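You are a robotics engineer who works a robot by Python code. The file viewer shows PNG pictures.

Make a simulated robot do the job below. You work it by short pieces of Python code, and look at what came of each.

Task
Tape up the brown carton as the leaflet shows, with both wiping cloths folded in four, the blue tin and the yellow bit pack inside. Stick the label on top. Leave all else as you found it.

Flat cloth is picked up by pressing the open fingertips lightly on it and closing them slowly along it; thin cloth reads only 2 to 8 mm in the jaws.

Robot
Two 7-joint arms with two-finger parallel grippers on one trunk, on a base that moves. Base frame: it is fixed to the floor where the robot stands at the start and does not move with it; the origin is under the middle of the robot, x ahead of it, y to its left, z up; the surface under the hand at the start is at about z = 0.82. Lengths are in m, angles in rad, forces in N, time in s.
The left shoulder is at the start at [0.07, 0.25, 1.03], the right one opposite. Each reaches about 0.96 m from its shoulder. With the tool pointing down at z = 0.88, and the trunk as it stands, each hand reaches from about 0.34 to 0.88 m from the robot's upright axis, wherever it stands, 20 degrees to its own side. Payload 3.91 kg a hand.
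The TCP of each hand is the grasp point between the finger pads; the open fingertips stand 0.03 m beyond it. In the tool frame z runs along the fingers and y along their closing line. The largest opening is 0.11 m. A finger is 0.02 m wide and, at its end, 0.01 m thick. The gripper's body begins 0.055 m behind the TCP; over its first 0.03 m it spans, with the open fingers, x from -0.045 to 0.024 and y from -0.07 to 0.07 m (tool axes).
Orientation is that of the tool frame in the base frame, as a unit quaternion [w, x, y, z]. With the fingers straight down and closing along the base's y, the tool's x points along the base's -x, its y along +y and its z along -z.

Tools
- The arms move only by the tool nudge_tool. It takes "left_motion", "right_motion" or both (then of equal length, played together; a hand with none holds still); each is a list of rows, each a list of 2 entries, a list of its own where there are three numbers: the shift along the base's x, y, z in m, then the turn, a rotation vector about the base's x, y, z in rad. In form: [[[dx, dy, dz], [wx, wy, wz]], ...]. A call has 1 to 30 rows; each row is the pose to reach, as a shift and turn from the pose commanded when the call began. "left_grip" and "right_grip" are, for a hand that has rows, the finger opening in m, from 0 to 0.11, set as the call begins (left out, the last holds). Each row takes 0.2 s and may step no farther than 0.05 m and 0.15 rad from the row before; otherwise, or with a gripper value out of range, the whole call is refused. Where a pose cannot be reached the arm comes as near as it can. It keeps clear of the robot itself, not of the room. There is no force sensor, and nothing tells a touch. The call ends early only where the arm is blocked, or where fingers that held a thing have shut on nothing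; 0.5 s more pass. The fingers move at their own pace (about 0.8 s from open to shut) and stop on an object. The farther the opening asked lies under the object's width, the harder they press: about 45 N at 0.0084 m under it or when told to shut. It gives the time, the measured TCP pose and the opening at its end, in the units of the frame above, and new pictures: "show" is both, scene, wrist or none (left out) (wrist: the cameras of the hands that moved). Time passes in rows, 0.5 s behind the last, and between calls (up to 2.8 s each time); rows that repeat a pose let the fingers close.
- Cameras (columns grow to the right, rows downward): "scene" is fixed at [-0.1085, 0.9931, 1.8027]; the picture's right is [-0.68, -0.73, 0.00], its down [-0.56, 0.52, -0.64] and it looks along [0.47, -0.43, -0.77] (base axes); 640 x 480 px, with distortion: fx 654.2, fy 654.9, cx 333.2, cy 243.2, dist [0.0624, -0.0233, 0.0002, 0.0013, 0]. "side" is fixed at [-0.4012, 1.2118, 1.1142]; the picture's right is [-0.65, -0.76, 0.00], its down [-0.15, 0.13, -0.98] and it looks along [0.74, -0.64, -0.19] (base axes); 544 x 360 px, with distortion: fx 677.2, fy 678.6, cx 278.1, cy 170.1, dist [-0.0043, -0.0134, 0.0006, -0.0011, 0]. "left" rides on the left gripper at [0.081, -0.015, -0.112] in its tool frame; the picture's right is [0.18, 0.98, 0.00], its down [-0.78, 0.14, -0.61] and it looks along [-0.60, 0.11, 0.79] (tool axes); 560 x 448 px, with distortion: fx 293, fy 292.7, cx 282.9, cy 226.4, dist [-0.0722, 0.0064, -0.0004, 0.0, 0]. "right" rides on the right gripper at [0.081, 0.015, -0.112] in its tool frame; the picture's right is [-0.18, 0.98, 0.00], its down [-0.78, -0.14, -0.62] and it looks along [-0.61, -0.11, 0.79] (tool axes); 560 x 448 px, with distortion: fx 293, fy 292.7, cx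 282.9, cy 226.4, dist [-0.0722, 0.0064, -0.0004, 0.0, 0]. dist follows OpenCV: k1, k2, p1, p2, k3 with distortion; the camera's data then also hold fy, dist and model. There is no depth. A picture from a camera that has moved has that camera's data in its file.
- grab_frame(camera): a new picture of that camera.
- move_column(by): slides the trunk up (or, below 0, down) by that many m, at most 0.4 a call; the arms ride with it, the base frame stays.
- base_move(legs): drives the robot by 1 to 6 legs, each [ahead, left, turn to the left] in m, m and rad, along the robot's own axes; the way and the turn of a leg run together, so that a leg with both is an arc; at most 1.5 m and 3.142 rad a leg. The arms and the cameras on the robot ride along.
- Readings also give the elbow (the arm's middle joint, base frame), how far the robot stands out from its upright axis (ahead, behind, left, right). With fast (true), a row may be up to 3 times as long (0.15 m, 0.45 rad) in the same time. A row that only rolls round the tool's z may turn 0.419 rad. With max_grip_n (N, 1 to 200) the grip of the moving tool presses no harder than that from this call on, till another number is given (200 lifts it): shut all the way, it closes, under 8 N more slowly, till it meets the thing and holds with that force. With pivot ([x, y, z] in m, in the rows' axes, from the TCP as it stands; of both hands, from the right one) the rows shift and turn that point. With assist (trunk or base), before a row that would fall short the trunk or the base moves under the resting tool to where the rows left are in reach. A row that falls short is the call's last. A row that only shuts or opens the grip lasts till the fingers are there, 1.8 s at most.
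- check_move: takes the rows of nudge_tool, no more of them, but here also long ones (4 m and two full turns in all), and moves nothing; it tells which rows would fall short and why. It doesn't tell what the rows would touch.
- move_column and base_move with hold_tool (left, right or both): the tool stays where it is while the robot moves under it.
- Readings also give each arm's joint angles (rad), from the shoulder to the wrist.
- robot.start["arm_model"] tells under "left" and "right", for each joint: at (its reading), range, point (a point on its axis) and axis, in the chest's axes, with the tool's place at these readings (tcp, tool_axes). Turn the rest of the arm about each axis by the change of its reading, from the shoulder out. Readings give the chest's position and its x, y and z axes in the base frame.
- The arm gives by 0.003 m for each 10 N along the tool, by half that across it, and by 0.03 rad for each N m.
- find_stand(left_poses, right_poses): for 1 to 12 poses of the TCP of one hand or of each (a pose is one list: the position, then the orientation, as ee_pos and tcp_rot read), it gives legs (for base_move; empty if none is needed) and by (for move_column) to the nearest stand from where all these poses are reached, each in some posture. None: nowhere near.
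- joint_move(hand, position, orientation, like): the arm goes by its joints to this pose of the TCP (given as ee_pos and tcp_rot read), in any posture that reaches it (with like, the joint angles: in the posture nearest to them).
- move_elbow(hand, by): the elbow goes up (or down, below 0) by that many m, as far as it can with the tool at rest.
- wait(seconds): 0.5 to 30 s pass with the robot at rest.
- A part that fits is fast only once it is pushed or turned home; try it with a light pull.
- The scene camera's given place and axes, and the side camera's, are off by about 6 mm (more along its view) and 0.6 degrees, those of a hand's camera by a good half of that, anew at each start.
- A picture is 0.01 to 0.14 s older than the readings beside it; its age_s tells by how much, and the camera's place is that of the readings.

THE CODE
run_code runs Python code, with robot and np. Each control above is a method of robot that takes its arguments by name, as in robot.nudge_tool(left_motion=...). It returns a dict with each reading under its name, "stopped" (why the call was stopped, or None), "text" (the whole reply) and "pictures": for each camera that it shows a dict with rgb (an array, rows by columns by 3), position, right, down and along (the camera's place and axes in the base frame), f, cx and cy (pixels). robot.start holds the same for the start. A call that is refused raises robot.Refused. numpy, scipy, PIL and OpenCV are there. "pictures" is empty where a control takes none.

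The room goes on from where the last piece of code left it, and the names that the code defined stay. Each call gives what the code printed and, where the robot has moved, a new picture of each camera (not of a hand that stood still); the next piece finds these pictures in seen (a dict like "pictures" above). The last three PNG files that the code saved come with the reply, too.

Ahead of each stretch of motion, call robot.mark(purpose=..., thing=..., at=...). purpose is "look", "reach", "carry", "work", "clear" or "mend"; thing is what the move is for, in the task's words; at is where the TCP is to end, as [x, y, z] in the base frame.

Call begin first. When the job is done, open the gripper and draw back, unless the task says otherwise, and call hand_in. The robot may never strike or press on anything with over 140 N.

Request:
begin()

```text
The code runs in /workdir/runs/start0.
clock: 0.0
left_ee_pos: [0.3751, 0.439, 1.017]
left_tcp_rot: [-0.004, 0.001, 1.0, -0.003]
left_gripper_width: 0.1101
left_joint angles: [0.148, 1.78, 0.272, 2.159, 1.995, -1.796, 0.649]
left_elbow: [0.0761, 0.6401, 1.1201]
right_ee_pos: [0.4947, 0.0907, 1.0623]
right_tcp_rot: [0.0, 0.0, 1.0, 0.002]
right_gripper_width: 0.1101
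right_joint angles: [2.021, 0.112, -1.52, 1.527, -1.127, 1.677, -1.689]
right_elbow: [0.4289, -0.2749, 1.2038]
trunk travel left (down, up): [-0.465, 0.475]
robot x, y, heading: [-0.0006, 0.0014, 0.002]
stands out: [0.54, 0.29, 0.72, 0.33]
chest position: [0.0032, 0.0021, 1.0291]
chest axes: [[1.0, -0.0001, -0.003], [0.0, 1.0, -0.0019], [0.003, 0.0019, 1.0]]
at 0 s; pictures: scene, right, left, side
```

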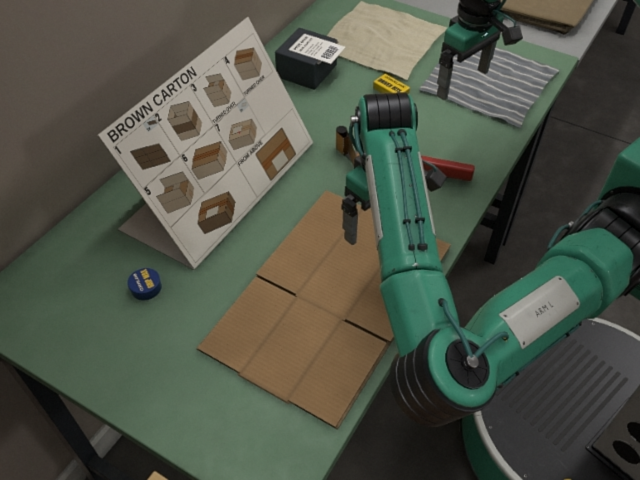

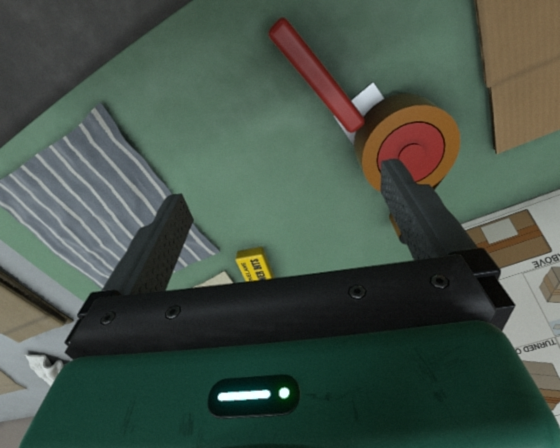

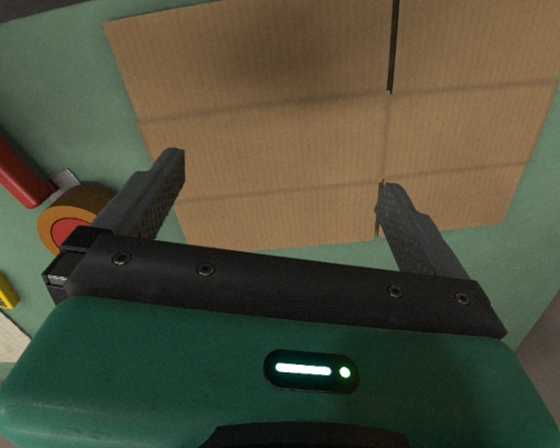

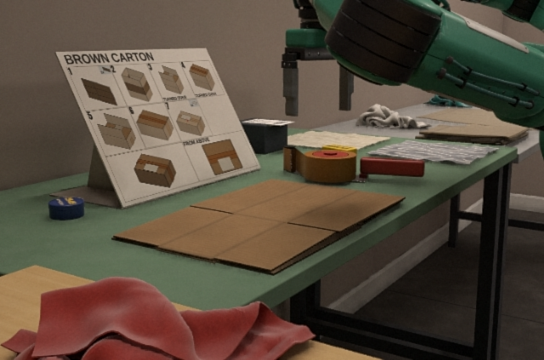

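```python
import cv2, os
from PIL import Image
print(robot.start.keys())
P=robot.start['pictures']
for k,v in P.items():
    print(k,{a:(b if a!='rgb' else b.shape) for a,b in v.items()})
print(robot.start['arm_model'])
print(os.getcwd())
def save(img,name,scale=1,box=None):
    if box is not None:
        img=img[box[1]:box[3],box[0]:box[2]]
    if scale!=1:
        img=cv2.resize(img,None,fx=scale,fy=scale,interpolation=cv2.INTER_CUBIC)
    Image.fromarray(img).save(name)
save(P['scene']['rgb'],'a.png',5,(90,10,320,275))
save(P['side']['rgb'],'b.png',5,(45,40,270,215))
```

```text
dict_keys(['stopped', 'text', 'clock', 'left_ee_pos', 'left_tcp_rot', 'left_gripper_width', 'left_joint angles', 'left_elbow', 'right_ee_pos', 'right_tcp_rot', 'right_gripper_width', 'right_joint angles', 'right_elbow', 'trunk travel left (down, up)', 'robot x, y, heading', 'stands out', 'chest position', 'chest axes', 'pictures', 'arm_model'])
scene {'position': array([-0.1085,  0.9931,  1.8027]), 'right': array([-0.6798, -0.7334,  0.    ]), 'down': array([-0.5648,  0.5235, -0.638 ]), 'along': array([ 0.4679, -0.4337, -0.7701]), 'f': 654.2, 'cx': 333.2, 'cy': 243.2, 'fy': 654.9, 'dist': array([ 0.0624, -0.0233,  0.0002,  0.0013,  0.    ]), 'model': 'radial', 'age_s': 0.089, 'rgb': (480, 640, 3)}
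right {'position': array([0.4135, 0.1055, 1.1741]), 'right': array([0.1792, 0.9838, 0.0024]), 'down': array([ 0.7749, -0.1428,  0.6158]), 'along': array([ 0.6062, -0.1085, -0.7879]), 'f': 293.0, 'cx': 282.9, 'cy': 226.4, 'fy': 292.7, 'dist': array([-0.0722,  0.0064, -0.0004,  0.    ,  0.    ]), 'model': 'radial', 'age_s': 0.035, 'rgb': (448, 560, 3)}
left {'position': array([0.2951, 0.4254, 1.1296]), 'right': array([-0.176 ,  0.9843, -0.0057]), 'down': array([0.7812, 0.1432, 0.6075]), 'along': array([ 0.5989,  0.1025, -0.7943]), 'f': 293.0, 'cx': 282.9, 'cy': 226.4, 'fy': 292.7, 'dist': array([-0.0722,  0.0064, -0.0004,  0.    ,  0.    ]), 'model': 'radial', 'age_s': 0.021, 'rgb': (448, 560, 3)}
side {'position': array([-0.4012,  1.2118,  1.1142]), 'right': array([-0.6542, -0.7563,  0.    ]), 'down': array([-0.1461,  0.1264, -0.9812]), 'along': array([ 0.7421, -0.6419, -0.1932]), 'f': 677.2, 'cx': 278.1, 'cy': 170.1, 'fy': 678.6, 'dist': array([-0.0043, -0.0134,  0.0006, -0.0011,  0.    ]), 'model': 'radial', 'age_s': 0.088, 'rgb': (360, 544, 3)}
{'left': {'at': [0.1487, 1.77971, 0.27227, 2.15862, 1.99439, -1.79682, 0.64856], 'range': [[-1.15192, 2.96706], [-0.40143, 2.56563], [-2.56563, 2.56563], [0.03491, 2.51327], [-2.86234, 2.86234], [-2.00713, 2.00713], [-3.00197, 3.00197]], 'point': [[0.0669, 0.1724, 0.0009], [0.0669, 0.248, 0.001], [0.0632, 0.3653, 0.0258], [0.0726, 0.638, 0.0919], [0.1742, 0.5839, 0.1262], [0.3696, 0.4356, 0.1822], [0.3694, 0.4355, 0.1272]], 'axis': [[0.0, -1.0, -0.0019], [0.9885, -0.0003, 0.1511], [0.0313, -0.9779, -0.2069], [0.4083, 0.2015, -0.8904], [-0.7766, 0.5893, -0.2228], [-0.6052, -0.7961, 0.004], [0.0035, 0.0024, 1.0]], 'slides': [False, False, False, False, False, False, False], 'tcp': [0.3689, 0.4352, -0.0078], 'tool_axes': [[-1.0, 0.0014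, 0.0035], [0.0014, 1.0, -0.0024], [-0.0035, -0.0024, -1.0]]}, 'right': {'at': [2.02109, 0.11118, -1.52105, 1.52664, -1.12818, 1.67709, -1.68948], 'range': [[-1.15192, 2.96706], [-0.40143, 2.56563], [-2.56563, 2.56563], [0.03491, 2.51327], [-2.86234, 2.86234], [-2.00713, 2.00713], [-3.00197, 3.00197]], 'point': [[0.0669, -0.1764, 0.0002], [0.0669, -0.252, 0.0], [0.1741, -0.2654, 0.0522], [0.4259, -0.2769, 0.1759], [0.4575, -0.1632, 0.1981], [0.487, 0.085, 0.2268], [0.4874, 0.0855, 0.1718]], 'axis': [[0.0, -1.0, -0.0019], [0.4379, 0.0018, -0.899], [0.8935, -0.1117, 0.4349], [-0.4423, -0.0512, 0.8954], [0.1172, 0.9865, 0.1142], [-0.9929, 0.1185, -0.0053], [0.0063, 0.0075, -1.0]], 'slides': [False, False, False, False, False, False, False], 'tcp': [0.4882, 0.0865, 0.0368], 'tool_axes': [[-1.0, 0.0002, -0.0063], [0.0001, 1.0, 0.0075], [0.0063, 0.0075, -1.0]]}}
/workdir/runs/start0
at 0 s; pictures: a.png, b.png
```

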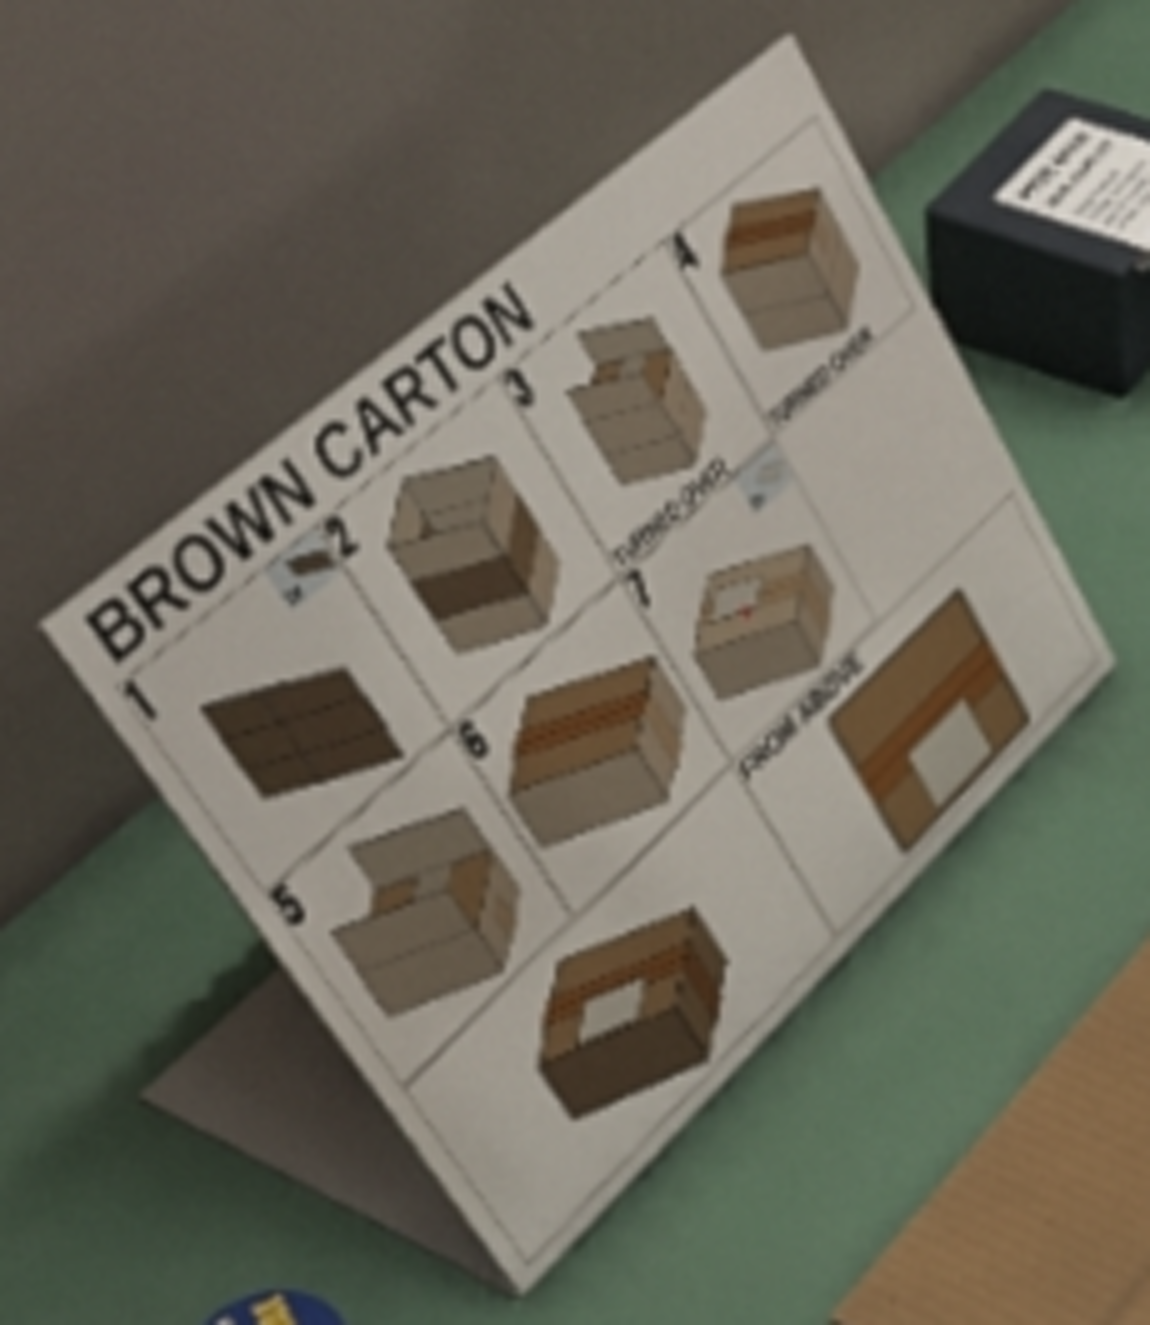

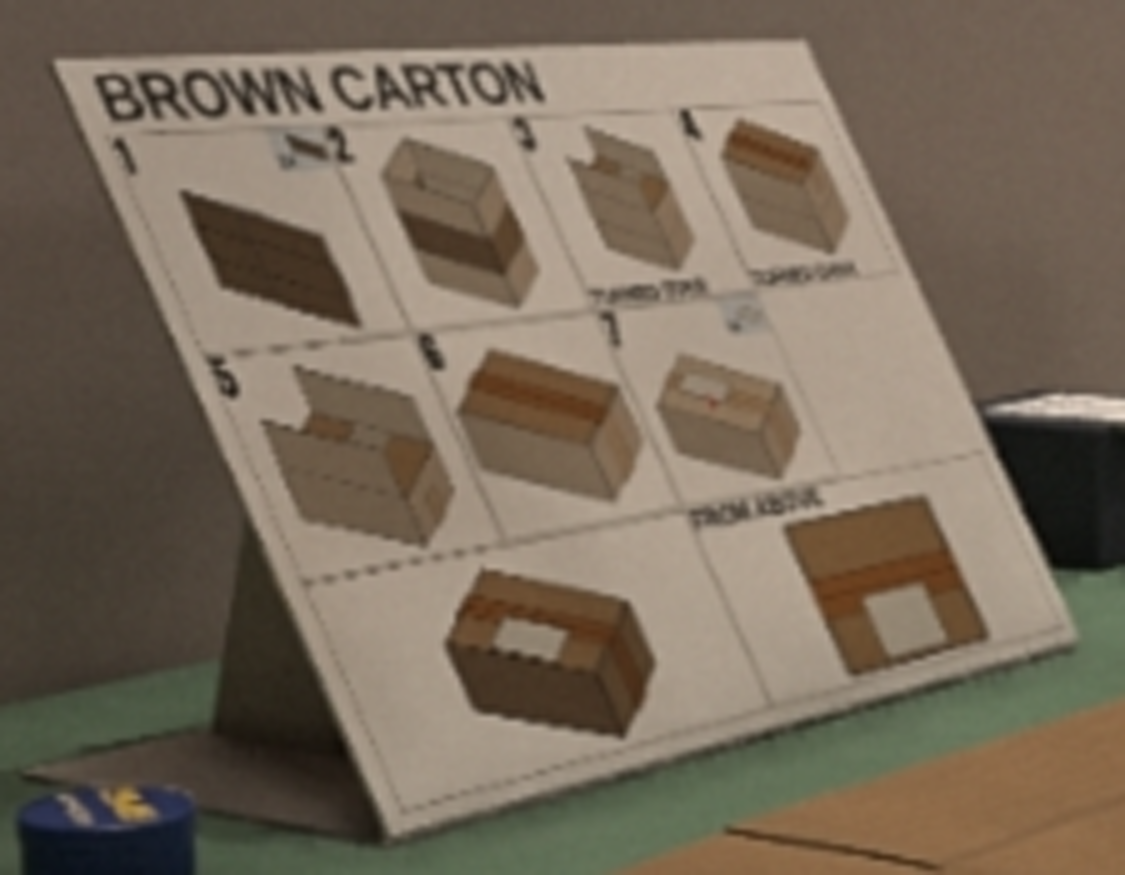

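```python
from scipy.spatial.transform import Rotation as Rot
def avg(cam,n=6):
    fr=[robot.grab_frame(camera=cam) for _ in range(n)]
    p=dict(fr[0]['pictures'][cam])
    p['rgb']=np.clip(np.mean([f['pictures'][cam]['rgb'].astype(float) for f in fr],0),0,255).astype(np.uint8)
    return p
def K(p): return np.array([[p['f'],0,p['cx']],[0,p.get('fy',p['f']),p['cy']],[0,0,1.]])
def RC(p): return np.array([p['right'],p['down'],p['along']])
def ray(p,uv):
    xy=cv2.undistortPointsIter(np.array([[uv]],float),K(p),np.array(p['dist'],float),None,None,(3,50,1e-9))[0,0]
    d=RC(p).T@np.array([xy[0],xy[1],1]);return np.array(p['position']),d/np.linalg.norm(d)
def onz(p,uv,z):
    o,d=ray(p,uv);return o+d*(z-o[2])/d[2]
def proj(p,X):
    X=np.atleast_2d(np.array(X,float));Xc=(X-p['position'])@RC(p).T
    uv,_=cv2.projectPoints(Xc,np.zeros(3),np.zeros(3),K(p),np.array(p['dist'],float));return uv[:,0,:]
def tri(*obs):
    A=np.zeros((3,3));b=np.zeros(3);rs=[]
    for p,uv in obs:
        o,d=ray(p,uv);M=np.eye(3)-np.outer(d,d);A+=M;b+=M@o;rs.append((o,M))
    X=np.linalg.solve(A,b);return X,[round(float(np.linalg.norm(M@(X-o))),4) for o,M in rs]
np.set_printoptions(precision=4,suppress=True)
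S0={c:avg(c,8) for c in ['scene','side','left','right']}
r=robot.grab_frame(camera='scene');print(r['text'])
save(S0['scene']['rgb'],'a.png',4,(265,0,585,200))
save(S0['side']['rgb'],'b.png',5,(235,100,500,240))
save(S0['right']['rgb'],'c.png',4,(230,0,560,300))
```

```text
taken
at 0 s; pictures: a.png, b.png, c.png
```

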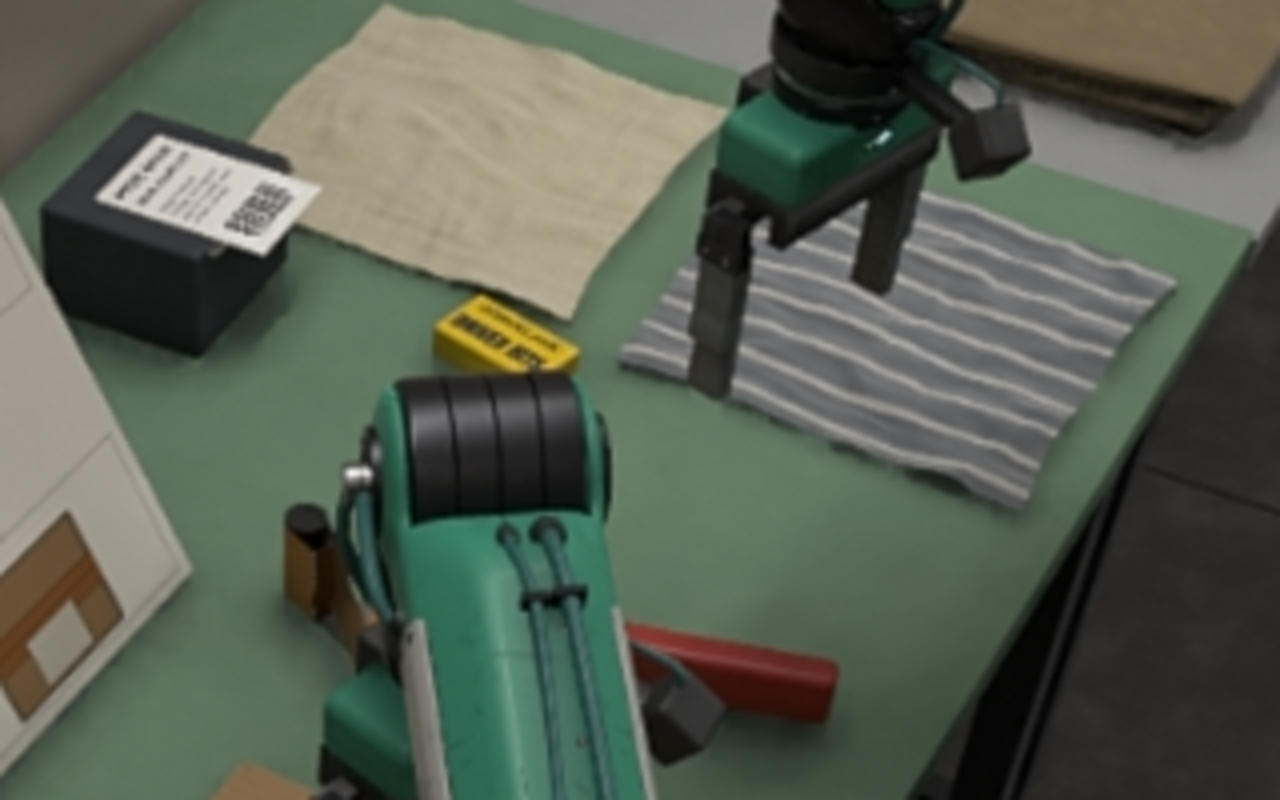

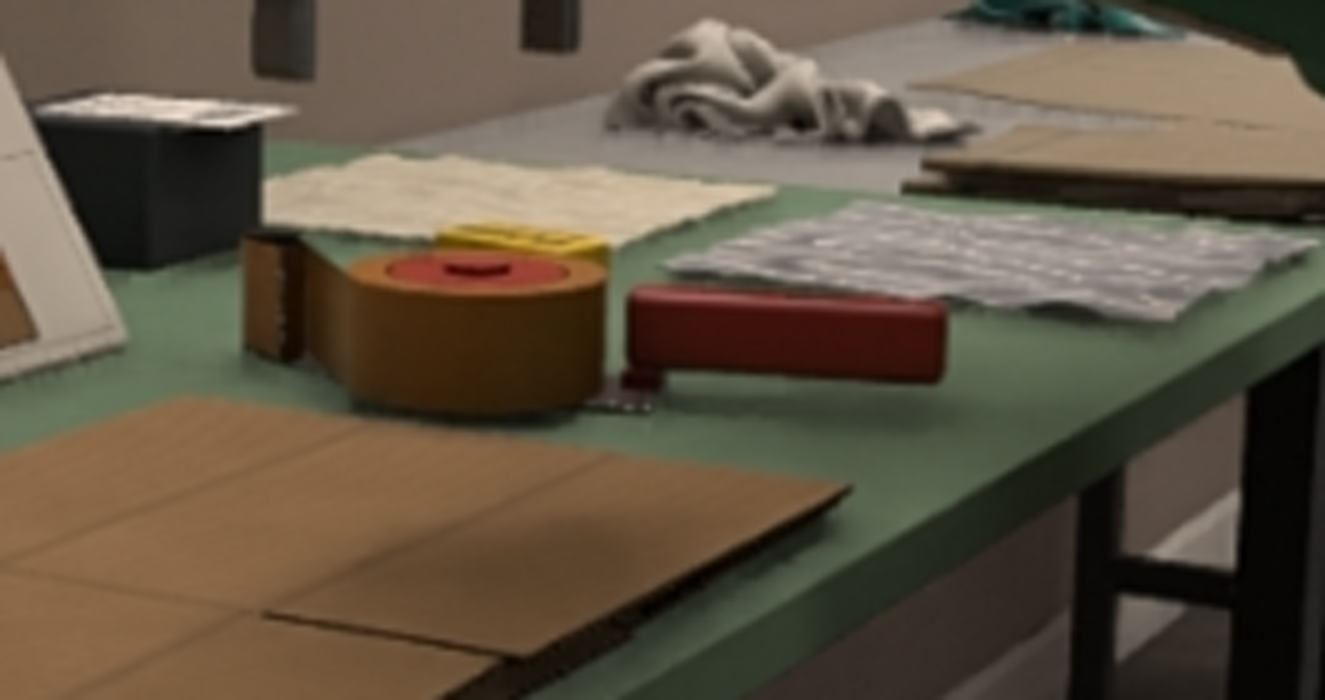

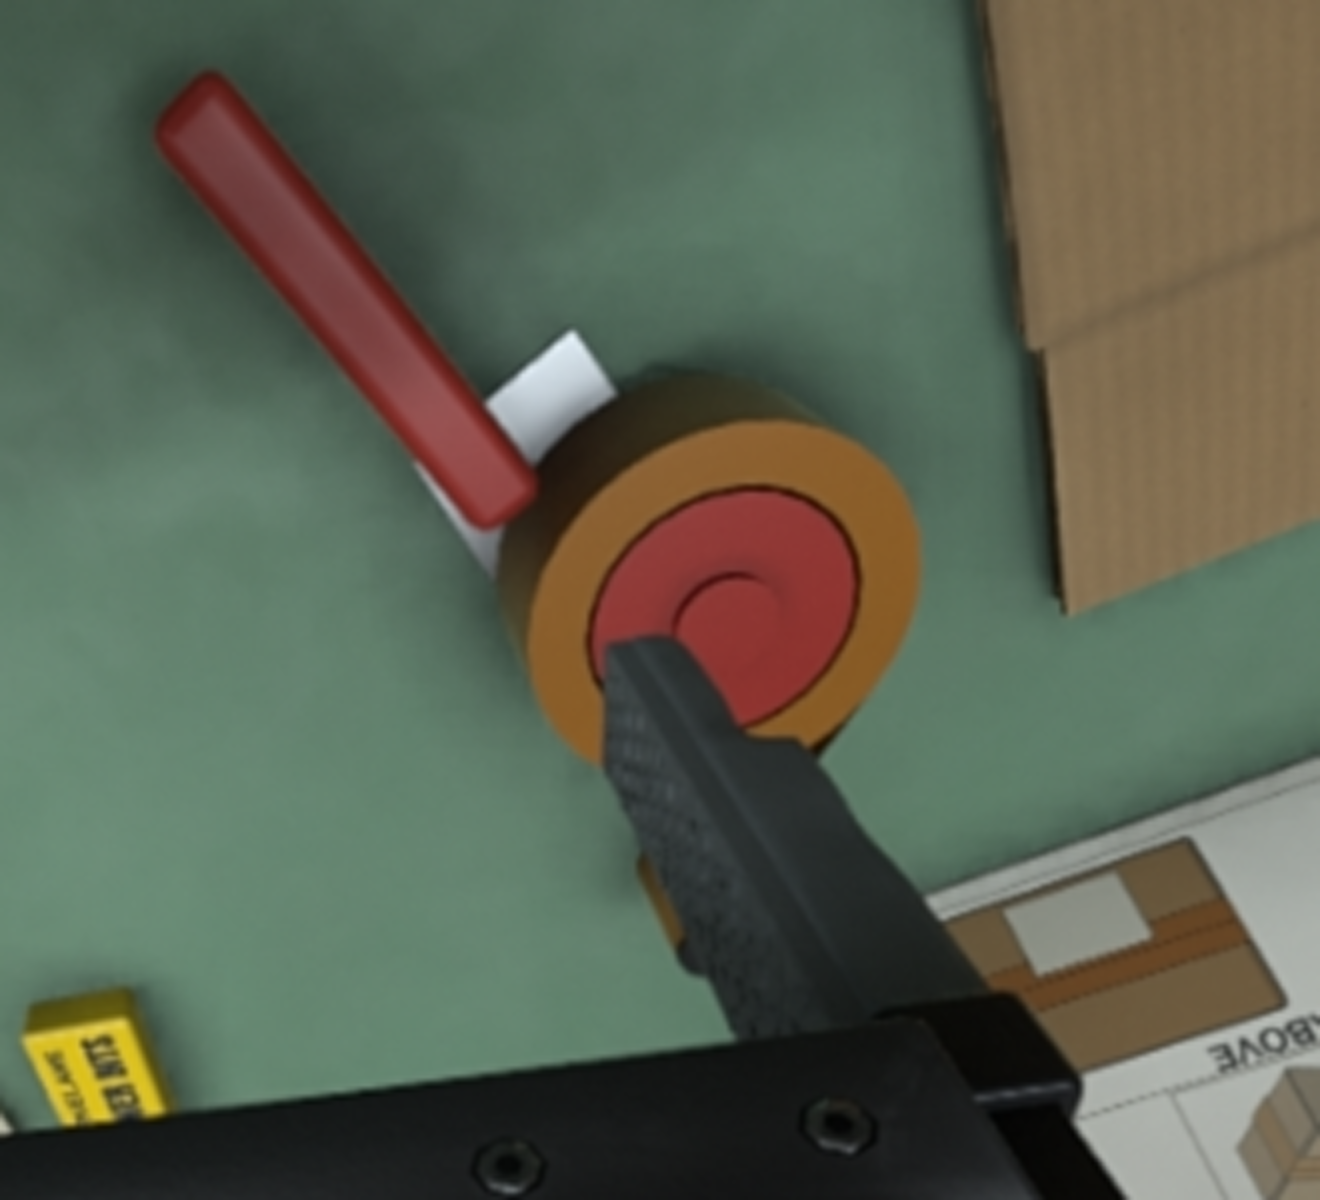

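```python
def ortho(p,z,xr,yr,res=0.001,grid=0.05):
    xs=np.arange(xr[1],xr[0],-res);ys=np.arange(yr[1],yr[0],-res)
    Y,X=np.meshgrid(ys,xs)
    pts=np.stack([X.ravel(),Y.ravel(),np.full(X.size,z)],1)
    Xc=(pts-p['position'])@RC(p).T
    x=Xc[:,0]/Xc[:,2];y=Xc[:,1]/Xc[:,2];r2=x*x+y*y;k1,k2,p1,p2,k3=p['dist']
    rad=1+k1*r2+k2*r2*r2
    u=p['f']*(x*rad+2*p1*x*y+p2*(r2+2*x*x))+p['cx'];v=p['fy']*(y*rad+p1*(r2+2*y*y)+2*p2*x*y)+p['cy']
    bad=(Xc[:,2]<=0.01)|(r2>2.5);u[bad]=-10
    im=cv2.remap(p['rgb'],u.reshape(X.shape).astype(np.float32),v.reshape(X.shape).astype(np.float32),cv2.INTER_CUBIC)
    im=np.ascontiguousarray(im)
    if grid:
        ov=im.copy()
        for gx in np.arange(np.ceil(xr[0]/grid)*grid,xr[1],grid):
            r_=int(round((xr[1]-gx)/res));cv2.line(ov,(0,r_),(im.shape[1],r_),(255,255,255),1);cv2.putText(im,'%.2f'%gx,(2,r_-2),0,0.4,(255,255,0),1);cv2.putText(ov,'%.2f'%gx,(2,r_-2),0,0.4,(255,255,0),1)
        for gy in np.arange(np.ceil(yr[0]/grid)*grid,yr[1],grid):
            c=int(round((yr[1]-gy)/res));cv2.line(ov,(c,0),(c,im.shape[0]),(255,255,255),1);cv2.putText(im,'%.2f'%gy,(c+2,12),0,0.4,(255,255,0),1);cv2.putText(ov,'%.2f'%gy,(c+2,12),0,0.4,(255,255,0),1)
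        im=cv2.addWeighted(im,0.75,ov,0.25,0)
    return im
save(ortho(S0['scene'],0.82,(0.1,1.05),(-0.6,1.1),0.001,0.1),'a.png')
save(ortho(S0['left'],0.825,(0.15,0.8),(0.1,0.9),0.0006),'b.png')
save(ortho(S0['right'],0.82,(0.15,0.9),(-0.5,0.45),0.0007),'c.png')
sc,sd,L,Rr=S0['scene'],S0['side'],S0['left'],S0['right']
print(tri((sc,(197,349)),(sd,(112,237))))
print(tri((sc,(337,428)),(sd,(273,272))))
print(tri((sc,(326,191)),(sd,(272,179)),(Rr,(497,153))))
print(tri((sc,(451,243)),(sd,(405,197)),(L,(105,21))))
```

```text
(array([0.47  , 0.7745, 0.8295]), [0.0015, 0.0015])
(array([0.205 , 0.6952, 0.8294]), [0.0004, 0.0004])
(array([0.6053, 0.3552, 0.8302]), [0.0086, 0.0058, 0.0049])
(array([0.3271, 0.2806, 0.8377]), [0.0031, 0.0043, 0.0058])
at 0 s; pictures: a.png, b.png, c.png
```

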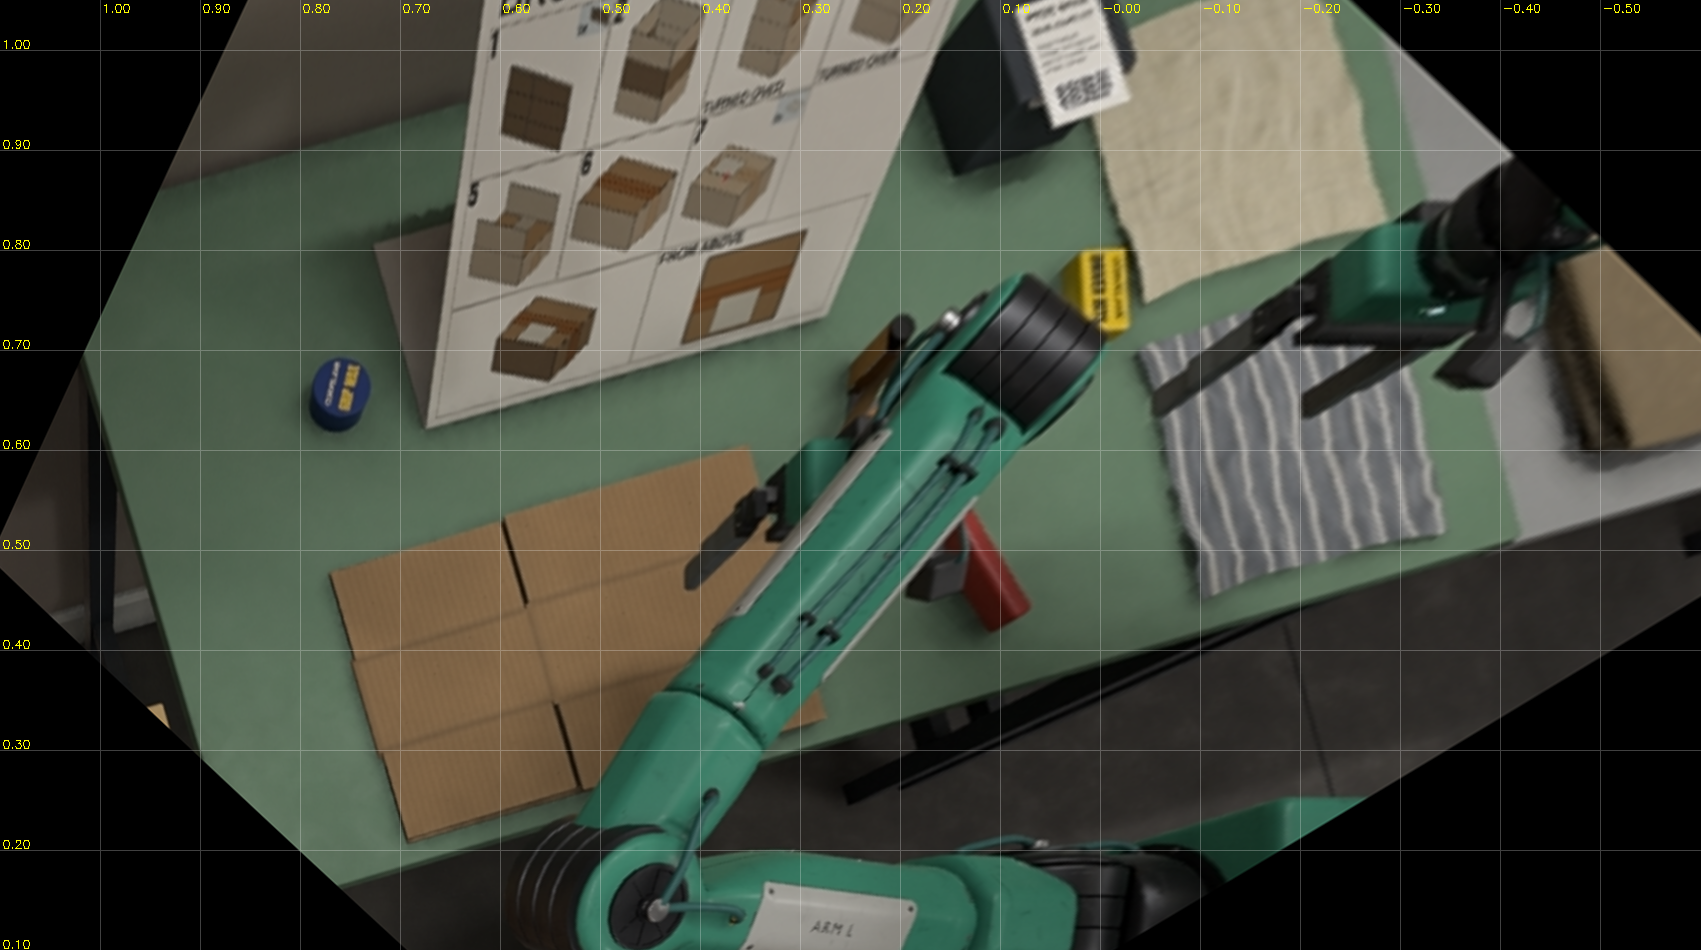

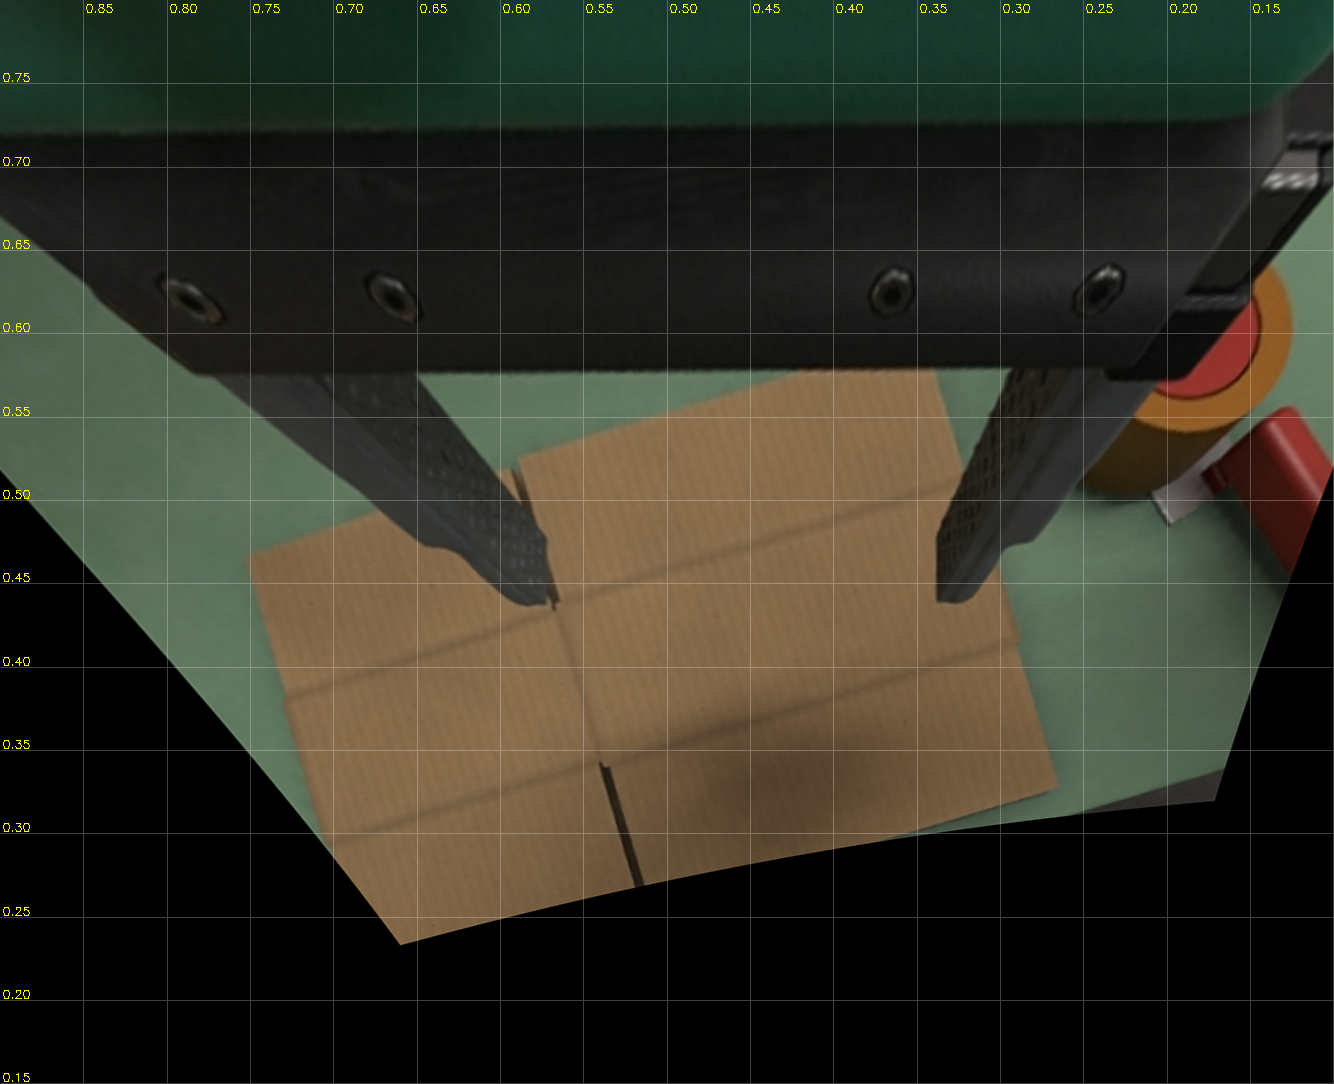

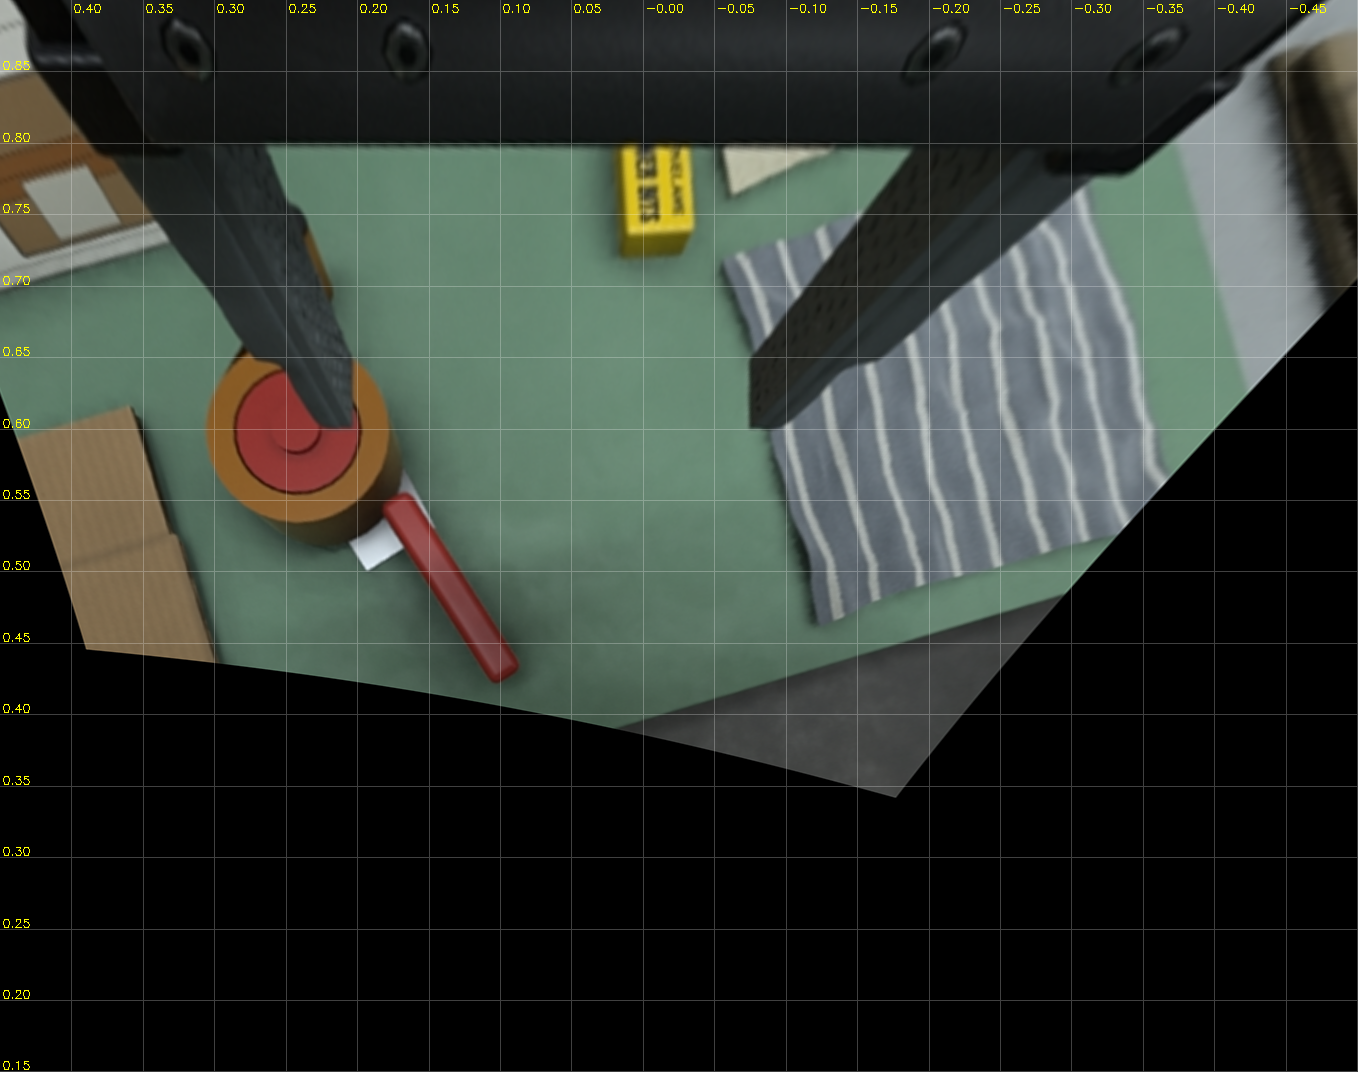

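```python
S0['side']=avg('side',20);S0['scene']=avg('scene',20)
def gam(im,g=0.6): return (255*(im/255.)**g).astype(np.uint8)
save(gam(S0['side']['rgb']),'a.png',5,(100,165,420,290))
save(gam(S0['side']['rgb']),'b.png',10,(275,135,430,195))
save(gam(S0['scene']['rgb']),'c.png',5,(185,230,420,440))
for uv in [(35,266),(365,359),(200,310)]: print(onz(sd,uv,0.82))
print(onz(sc,(155,472),0.82))
```

```text
[0.4467 0.8991 0.82  ]
[-0.0118  0.7678  0.82  ]
[0.1846 0.8184 0.82  ]
[0.3439 0.9387 0.82  ]
at 0 s; pictures: a.png, b.png, c.png
```

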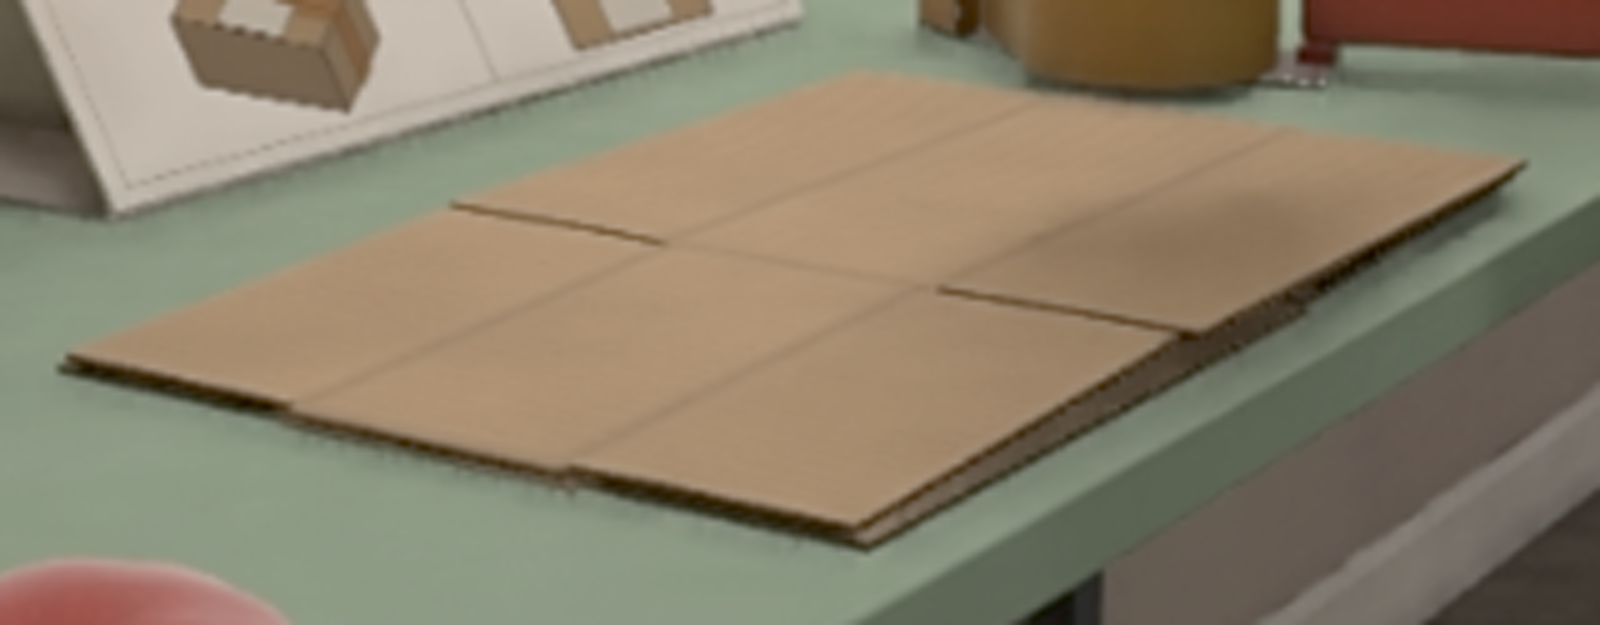

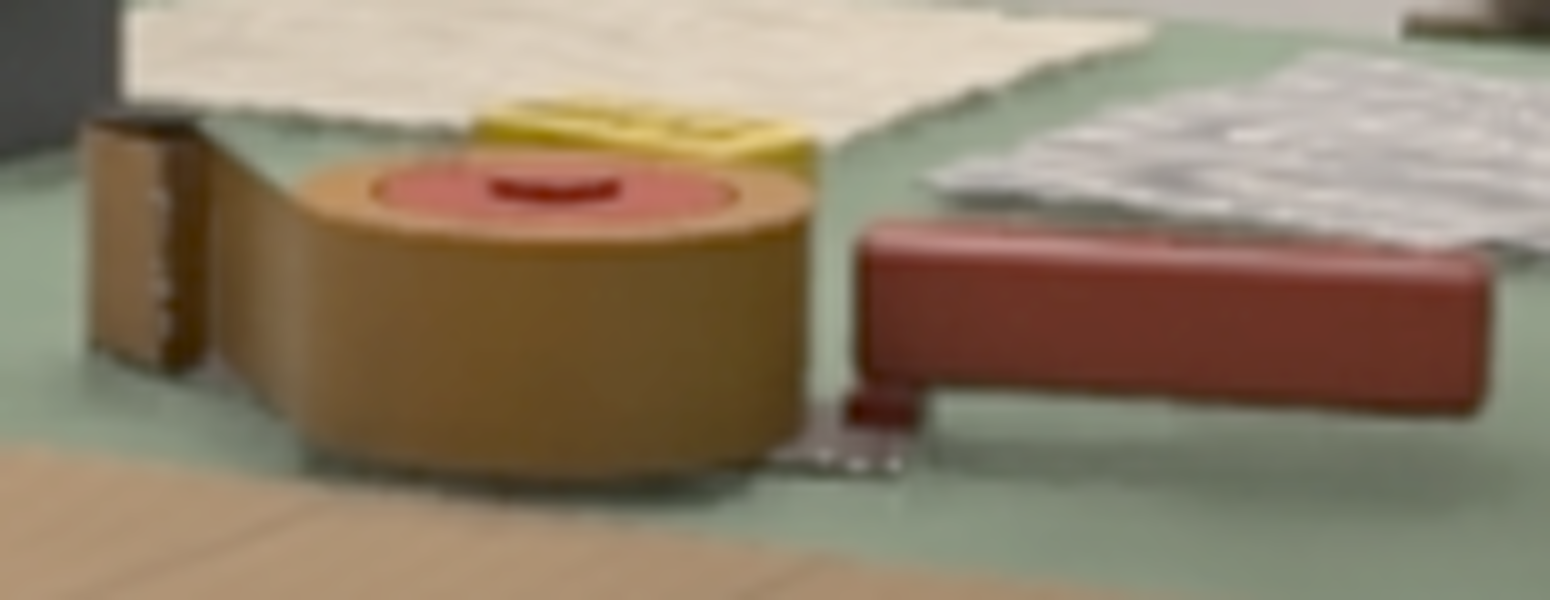

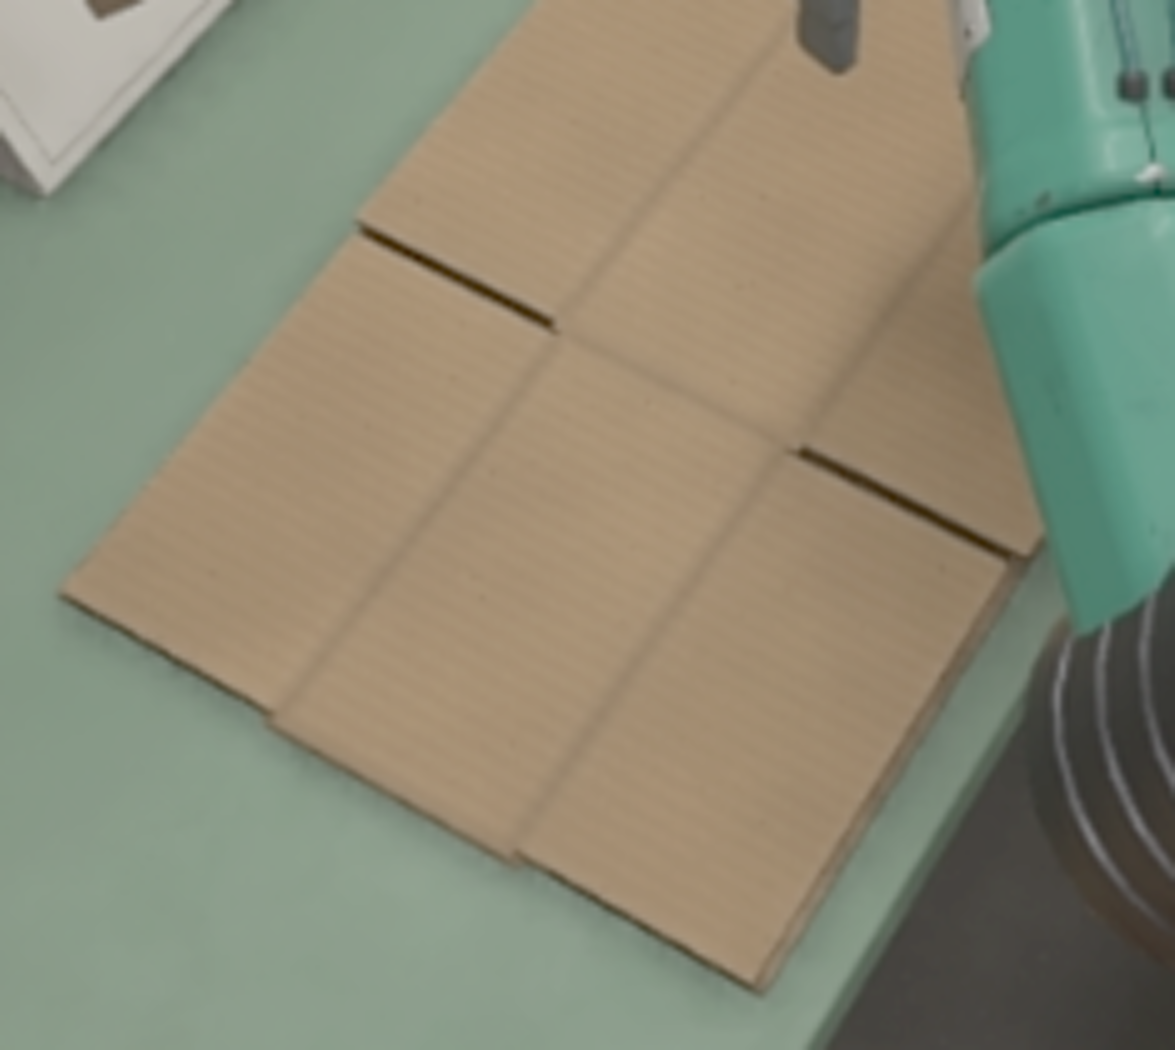

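```python
sc,sd,L,Rr=S0['scene'],S0['side'],S0['left'],S0['right']
print('wood corner',tri((sc,(155,472)),(sd,(35,266))))
a=onz(sc,(330,470),0.82);b=onz(sc,(577,61),0.82);print(a,b)
# table front edge from the scene picture
im=sc['rgb'].astype(int)
g=(im[...,1]-(im[...,0]+im[...,2])/2)
pts=[]
for row in list(range(100,235,6))+list(range(400,475,6)):
    c0=int(330+(470-row)*(577-330)/(470-61))
    seg=im[row,c0-14:c0+14,1];d=np.diff(seg);i=np.argmin(d)
    pts.append(onz(sc,(c0-14+i+0.5,row),0.82))
pts=np.array(pts);m=np.polyfit(pts[:,1],pts[:,0],1);print(m,np.degrees(np.arctan(-m[0])),np.std(np.polyval(m,pts[:,1])-pts[:,0]))
AM=robot.start['arm_model']
def fk(hand,q):
    M=AM[hand];R=np.eye(3);t=np.zeros(3);pts=[];axs=[]
    for i in range(7):
        a=np.array(M['axis'][i]);a=a/np.linalg.norm(a);p=np.array(M['point'][i])
        pts.append(R@p+t);axs.append(R@a)
        Ri=Rot.from_rotvec(a*(q[i]-M['at'][i])).as_matrix()
        t=R@(p-Ri@p)+t;R=R@Ri
    T=np.array(M['tool_axes']).T
    U,_,Vt=np.linalg.svd(T);T=U@Vt
    return R@np.array(M['tcp'])+t,R@T,np.array(pts),np.array(axs)
for h in ['left','right']:
    p,R,pts,axs=fk(h,np.zeros(7));print(h,p,R,pts,axs,sep='\n')
save(ortho(sc,0.0,(-1,1.5),(-1,1.5),0.003,0.25),'a.png')
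```

```text
wood corner (array([0.3253, 0.9423, 0.8617]), [0.0014, 0.0014])
[0.1667 0.7448 0.82  ] [ 0.5079 -0.4064  0.82  ]
[-0.2927  0.3885] 16.314469123876844 0.002094114985799946
left
[ 0.0696  0.2499 -0.959 ]
[[-1.     -0.0001  0.0029]
 [-0.0001  1.      0.002 ]
 [-0.0029  0.002  -1.    ]]
[[ 0.0669  0.1724  0.0009]
 [ 0.0669  0.248   0.001 ]
 [ 0.0673  0.2482 -0.1189]
 [ 0.0881  0.2488 -0.3989]
 [ 0.0684  0.249  -0.5174]
 [ 0.0691  0.2495 -0.769 ]
 [ 0.0692  0.2496 -0.824 ]]
[[ 0.     -1.     -0.0019]
 [ 1.     -0.      0.003 ]
 [-0.003  -0.0019  1.    ]
 [ 0.0001 -1.     -0.002 ]
 [-0.0029 -0.002   1.    ]
 [ 0.0001 -1.     -0.002 ]
 [-0.0029 -0.002   1.    ]]
right
[ 0.0695 -0.2501 -0.96  ]
[[-1.      0.0002  0.0028]
 [ 0.0002  1.      0.002 ]
 [-0.0028  0.002  -1.    ]]
[[ 0.0669 -0.1764  0.0002]
 [ 0.0668 -0.252   0.0001]
 [ 0.0672 -0.2518 -0.1199]
 [ 0.088  -0.2512 -0.3999]
 [ 0.0683 -0.2511 -0.5184]
 [ 0.0691 -0.2505 -0.77  ]
 [ 0.0691 -0.2504 -0.825 ]]
[[ 0.     -1.     -0.0019]
 [-1.      0.0001 -0.003 ]
 [ 0.0029  0.002  -1.    ]
 [-0.0001 -1.     -0.0019]
 [ 0.0028  0.002  -1.    ]
 [-0.0001 -1.     -0.0019]
 [ 0.0028  0.002  -1.    ]]
at 0 s; pictures: a.png
```

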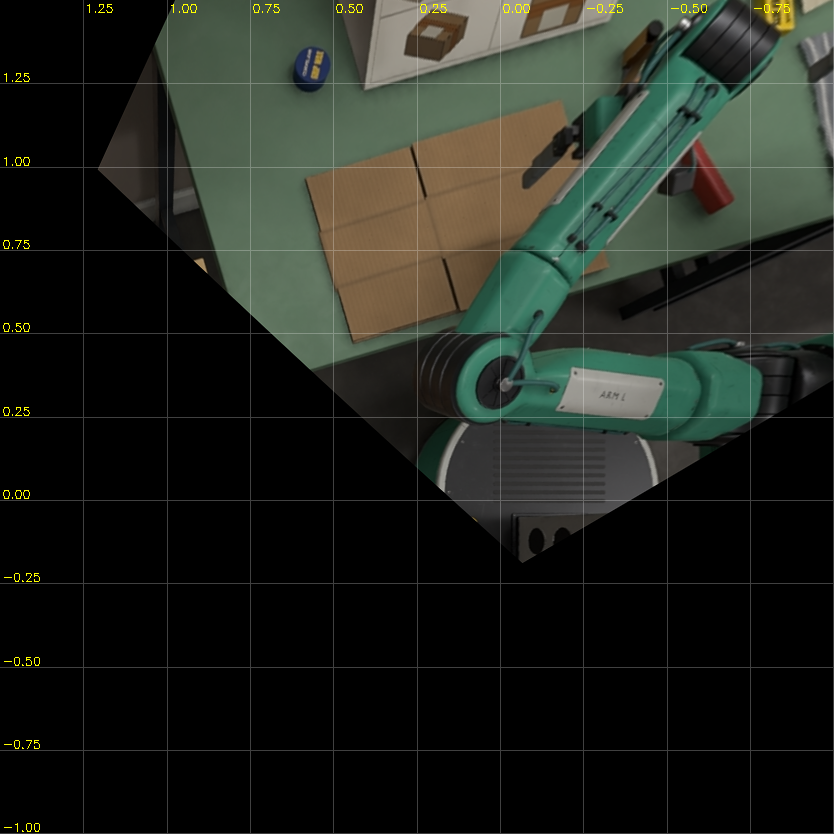

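```python
PHI=np.radians(16.3);RT=Rot.from_euler('z',PHI).as_matrix()
def B(p): return RT@np.array(p,float)
def T(p): return RT.T@np.array(p,float)
cs=[((98.2,135),(55.6,52)),((248.5,16.5),(206,48)),((313,142.5),(260.4,167.6)),((194,269),(122.5,207.6))]
LC=[]
for a,b in cs:
    X,e=tri((sc,a),(sd,b));LC.append(X);print(T(X),e)
def rect(p,C,w,h):
    s,t=np.meshgrid(np.linspace(0,1,w),np.linspace(0,1,h))
    X=(1-t)[...,None]*((1-s)[...,None]*C[0]+s[...,None]*C[1])+t[...,None]*((1-s)[...,None]*C[3]+s[...,None]*C[2])
    uv=proj(p,X.reshape(-1,3)).reshape(h,w,2).astype(np.float32)
    return cv2.remap(p['rgb'],uv[...,0],uv[...,1],cv2.INTER_LANCZOS4)
save(gam(rect(sc,LC,1300,1000),0.8),'a.png');save(gam(rect(sd,LC,1300,1000),0.8),'b.png')
```

```text
[0.9274 0.4777 1.0875] [0.0034, 0.0034]
[0.9211 0.0683 1.0891] [0.0043, 0.0043]
[0.7748 0.0719 0.8332] [0.0028, 0.0028]
[0.7807 0.48   0.8296] [0.0019, 0.0019]
at 0 s; pictures: a.png, b.png
```

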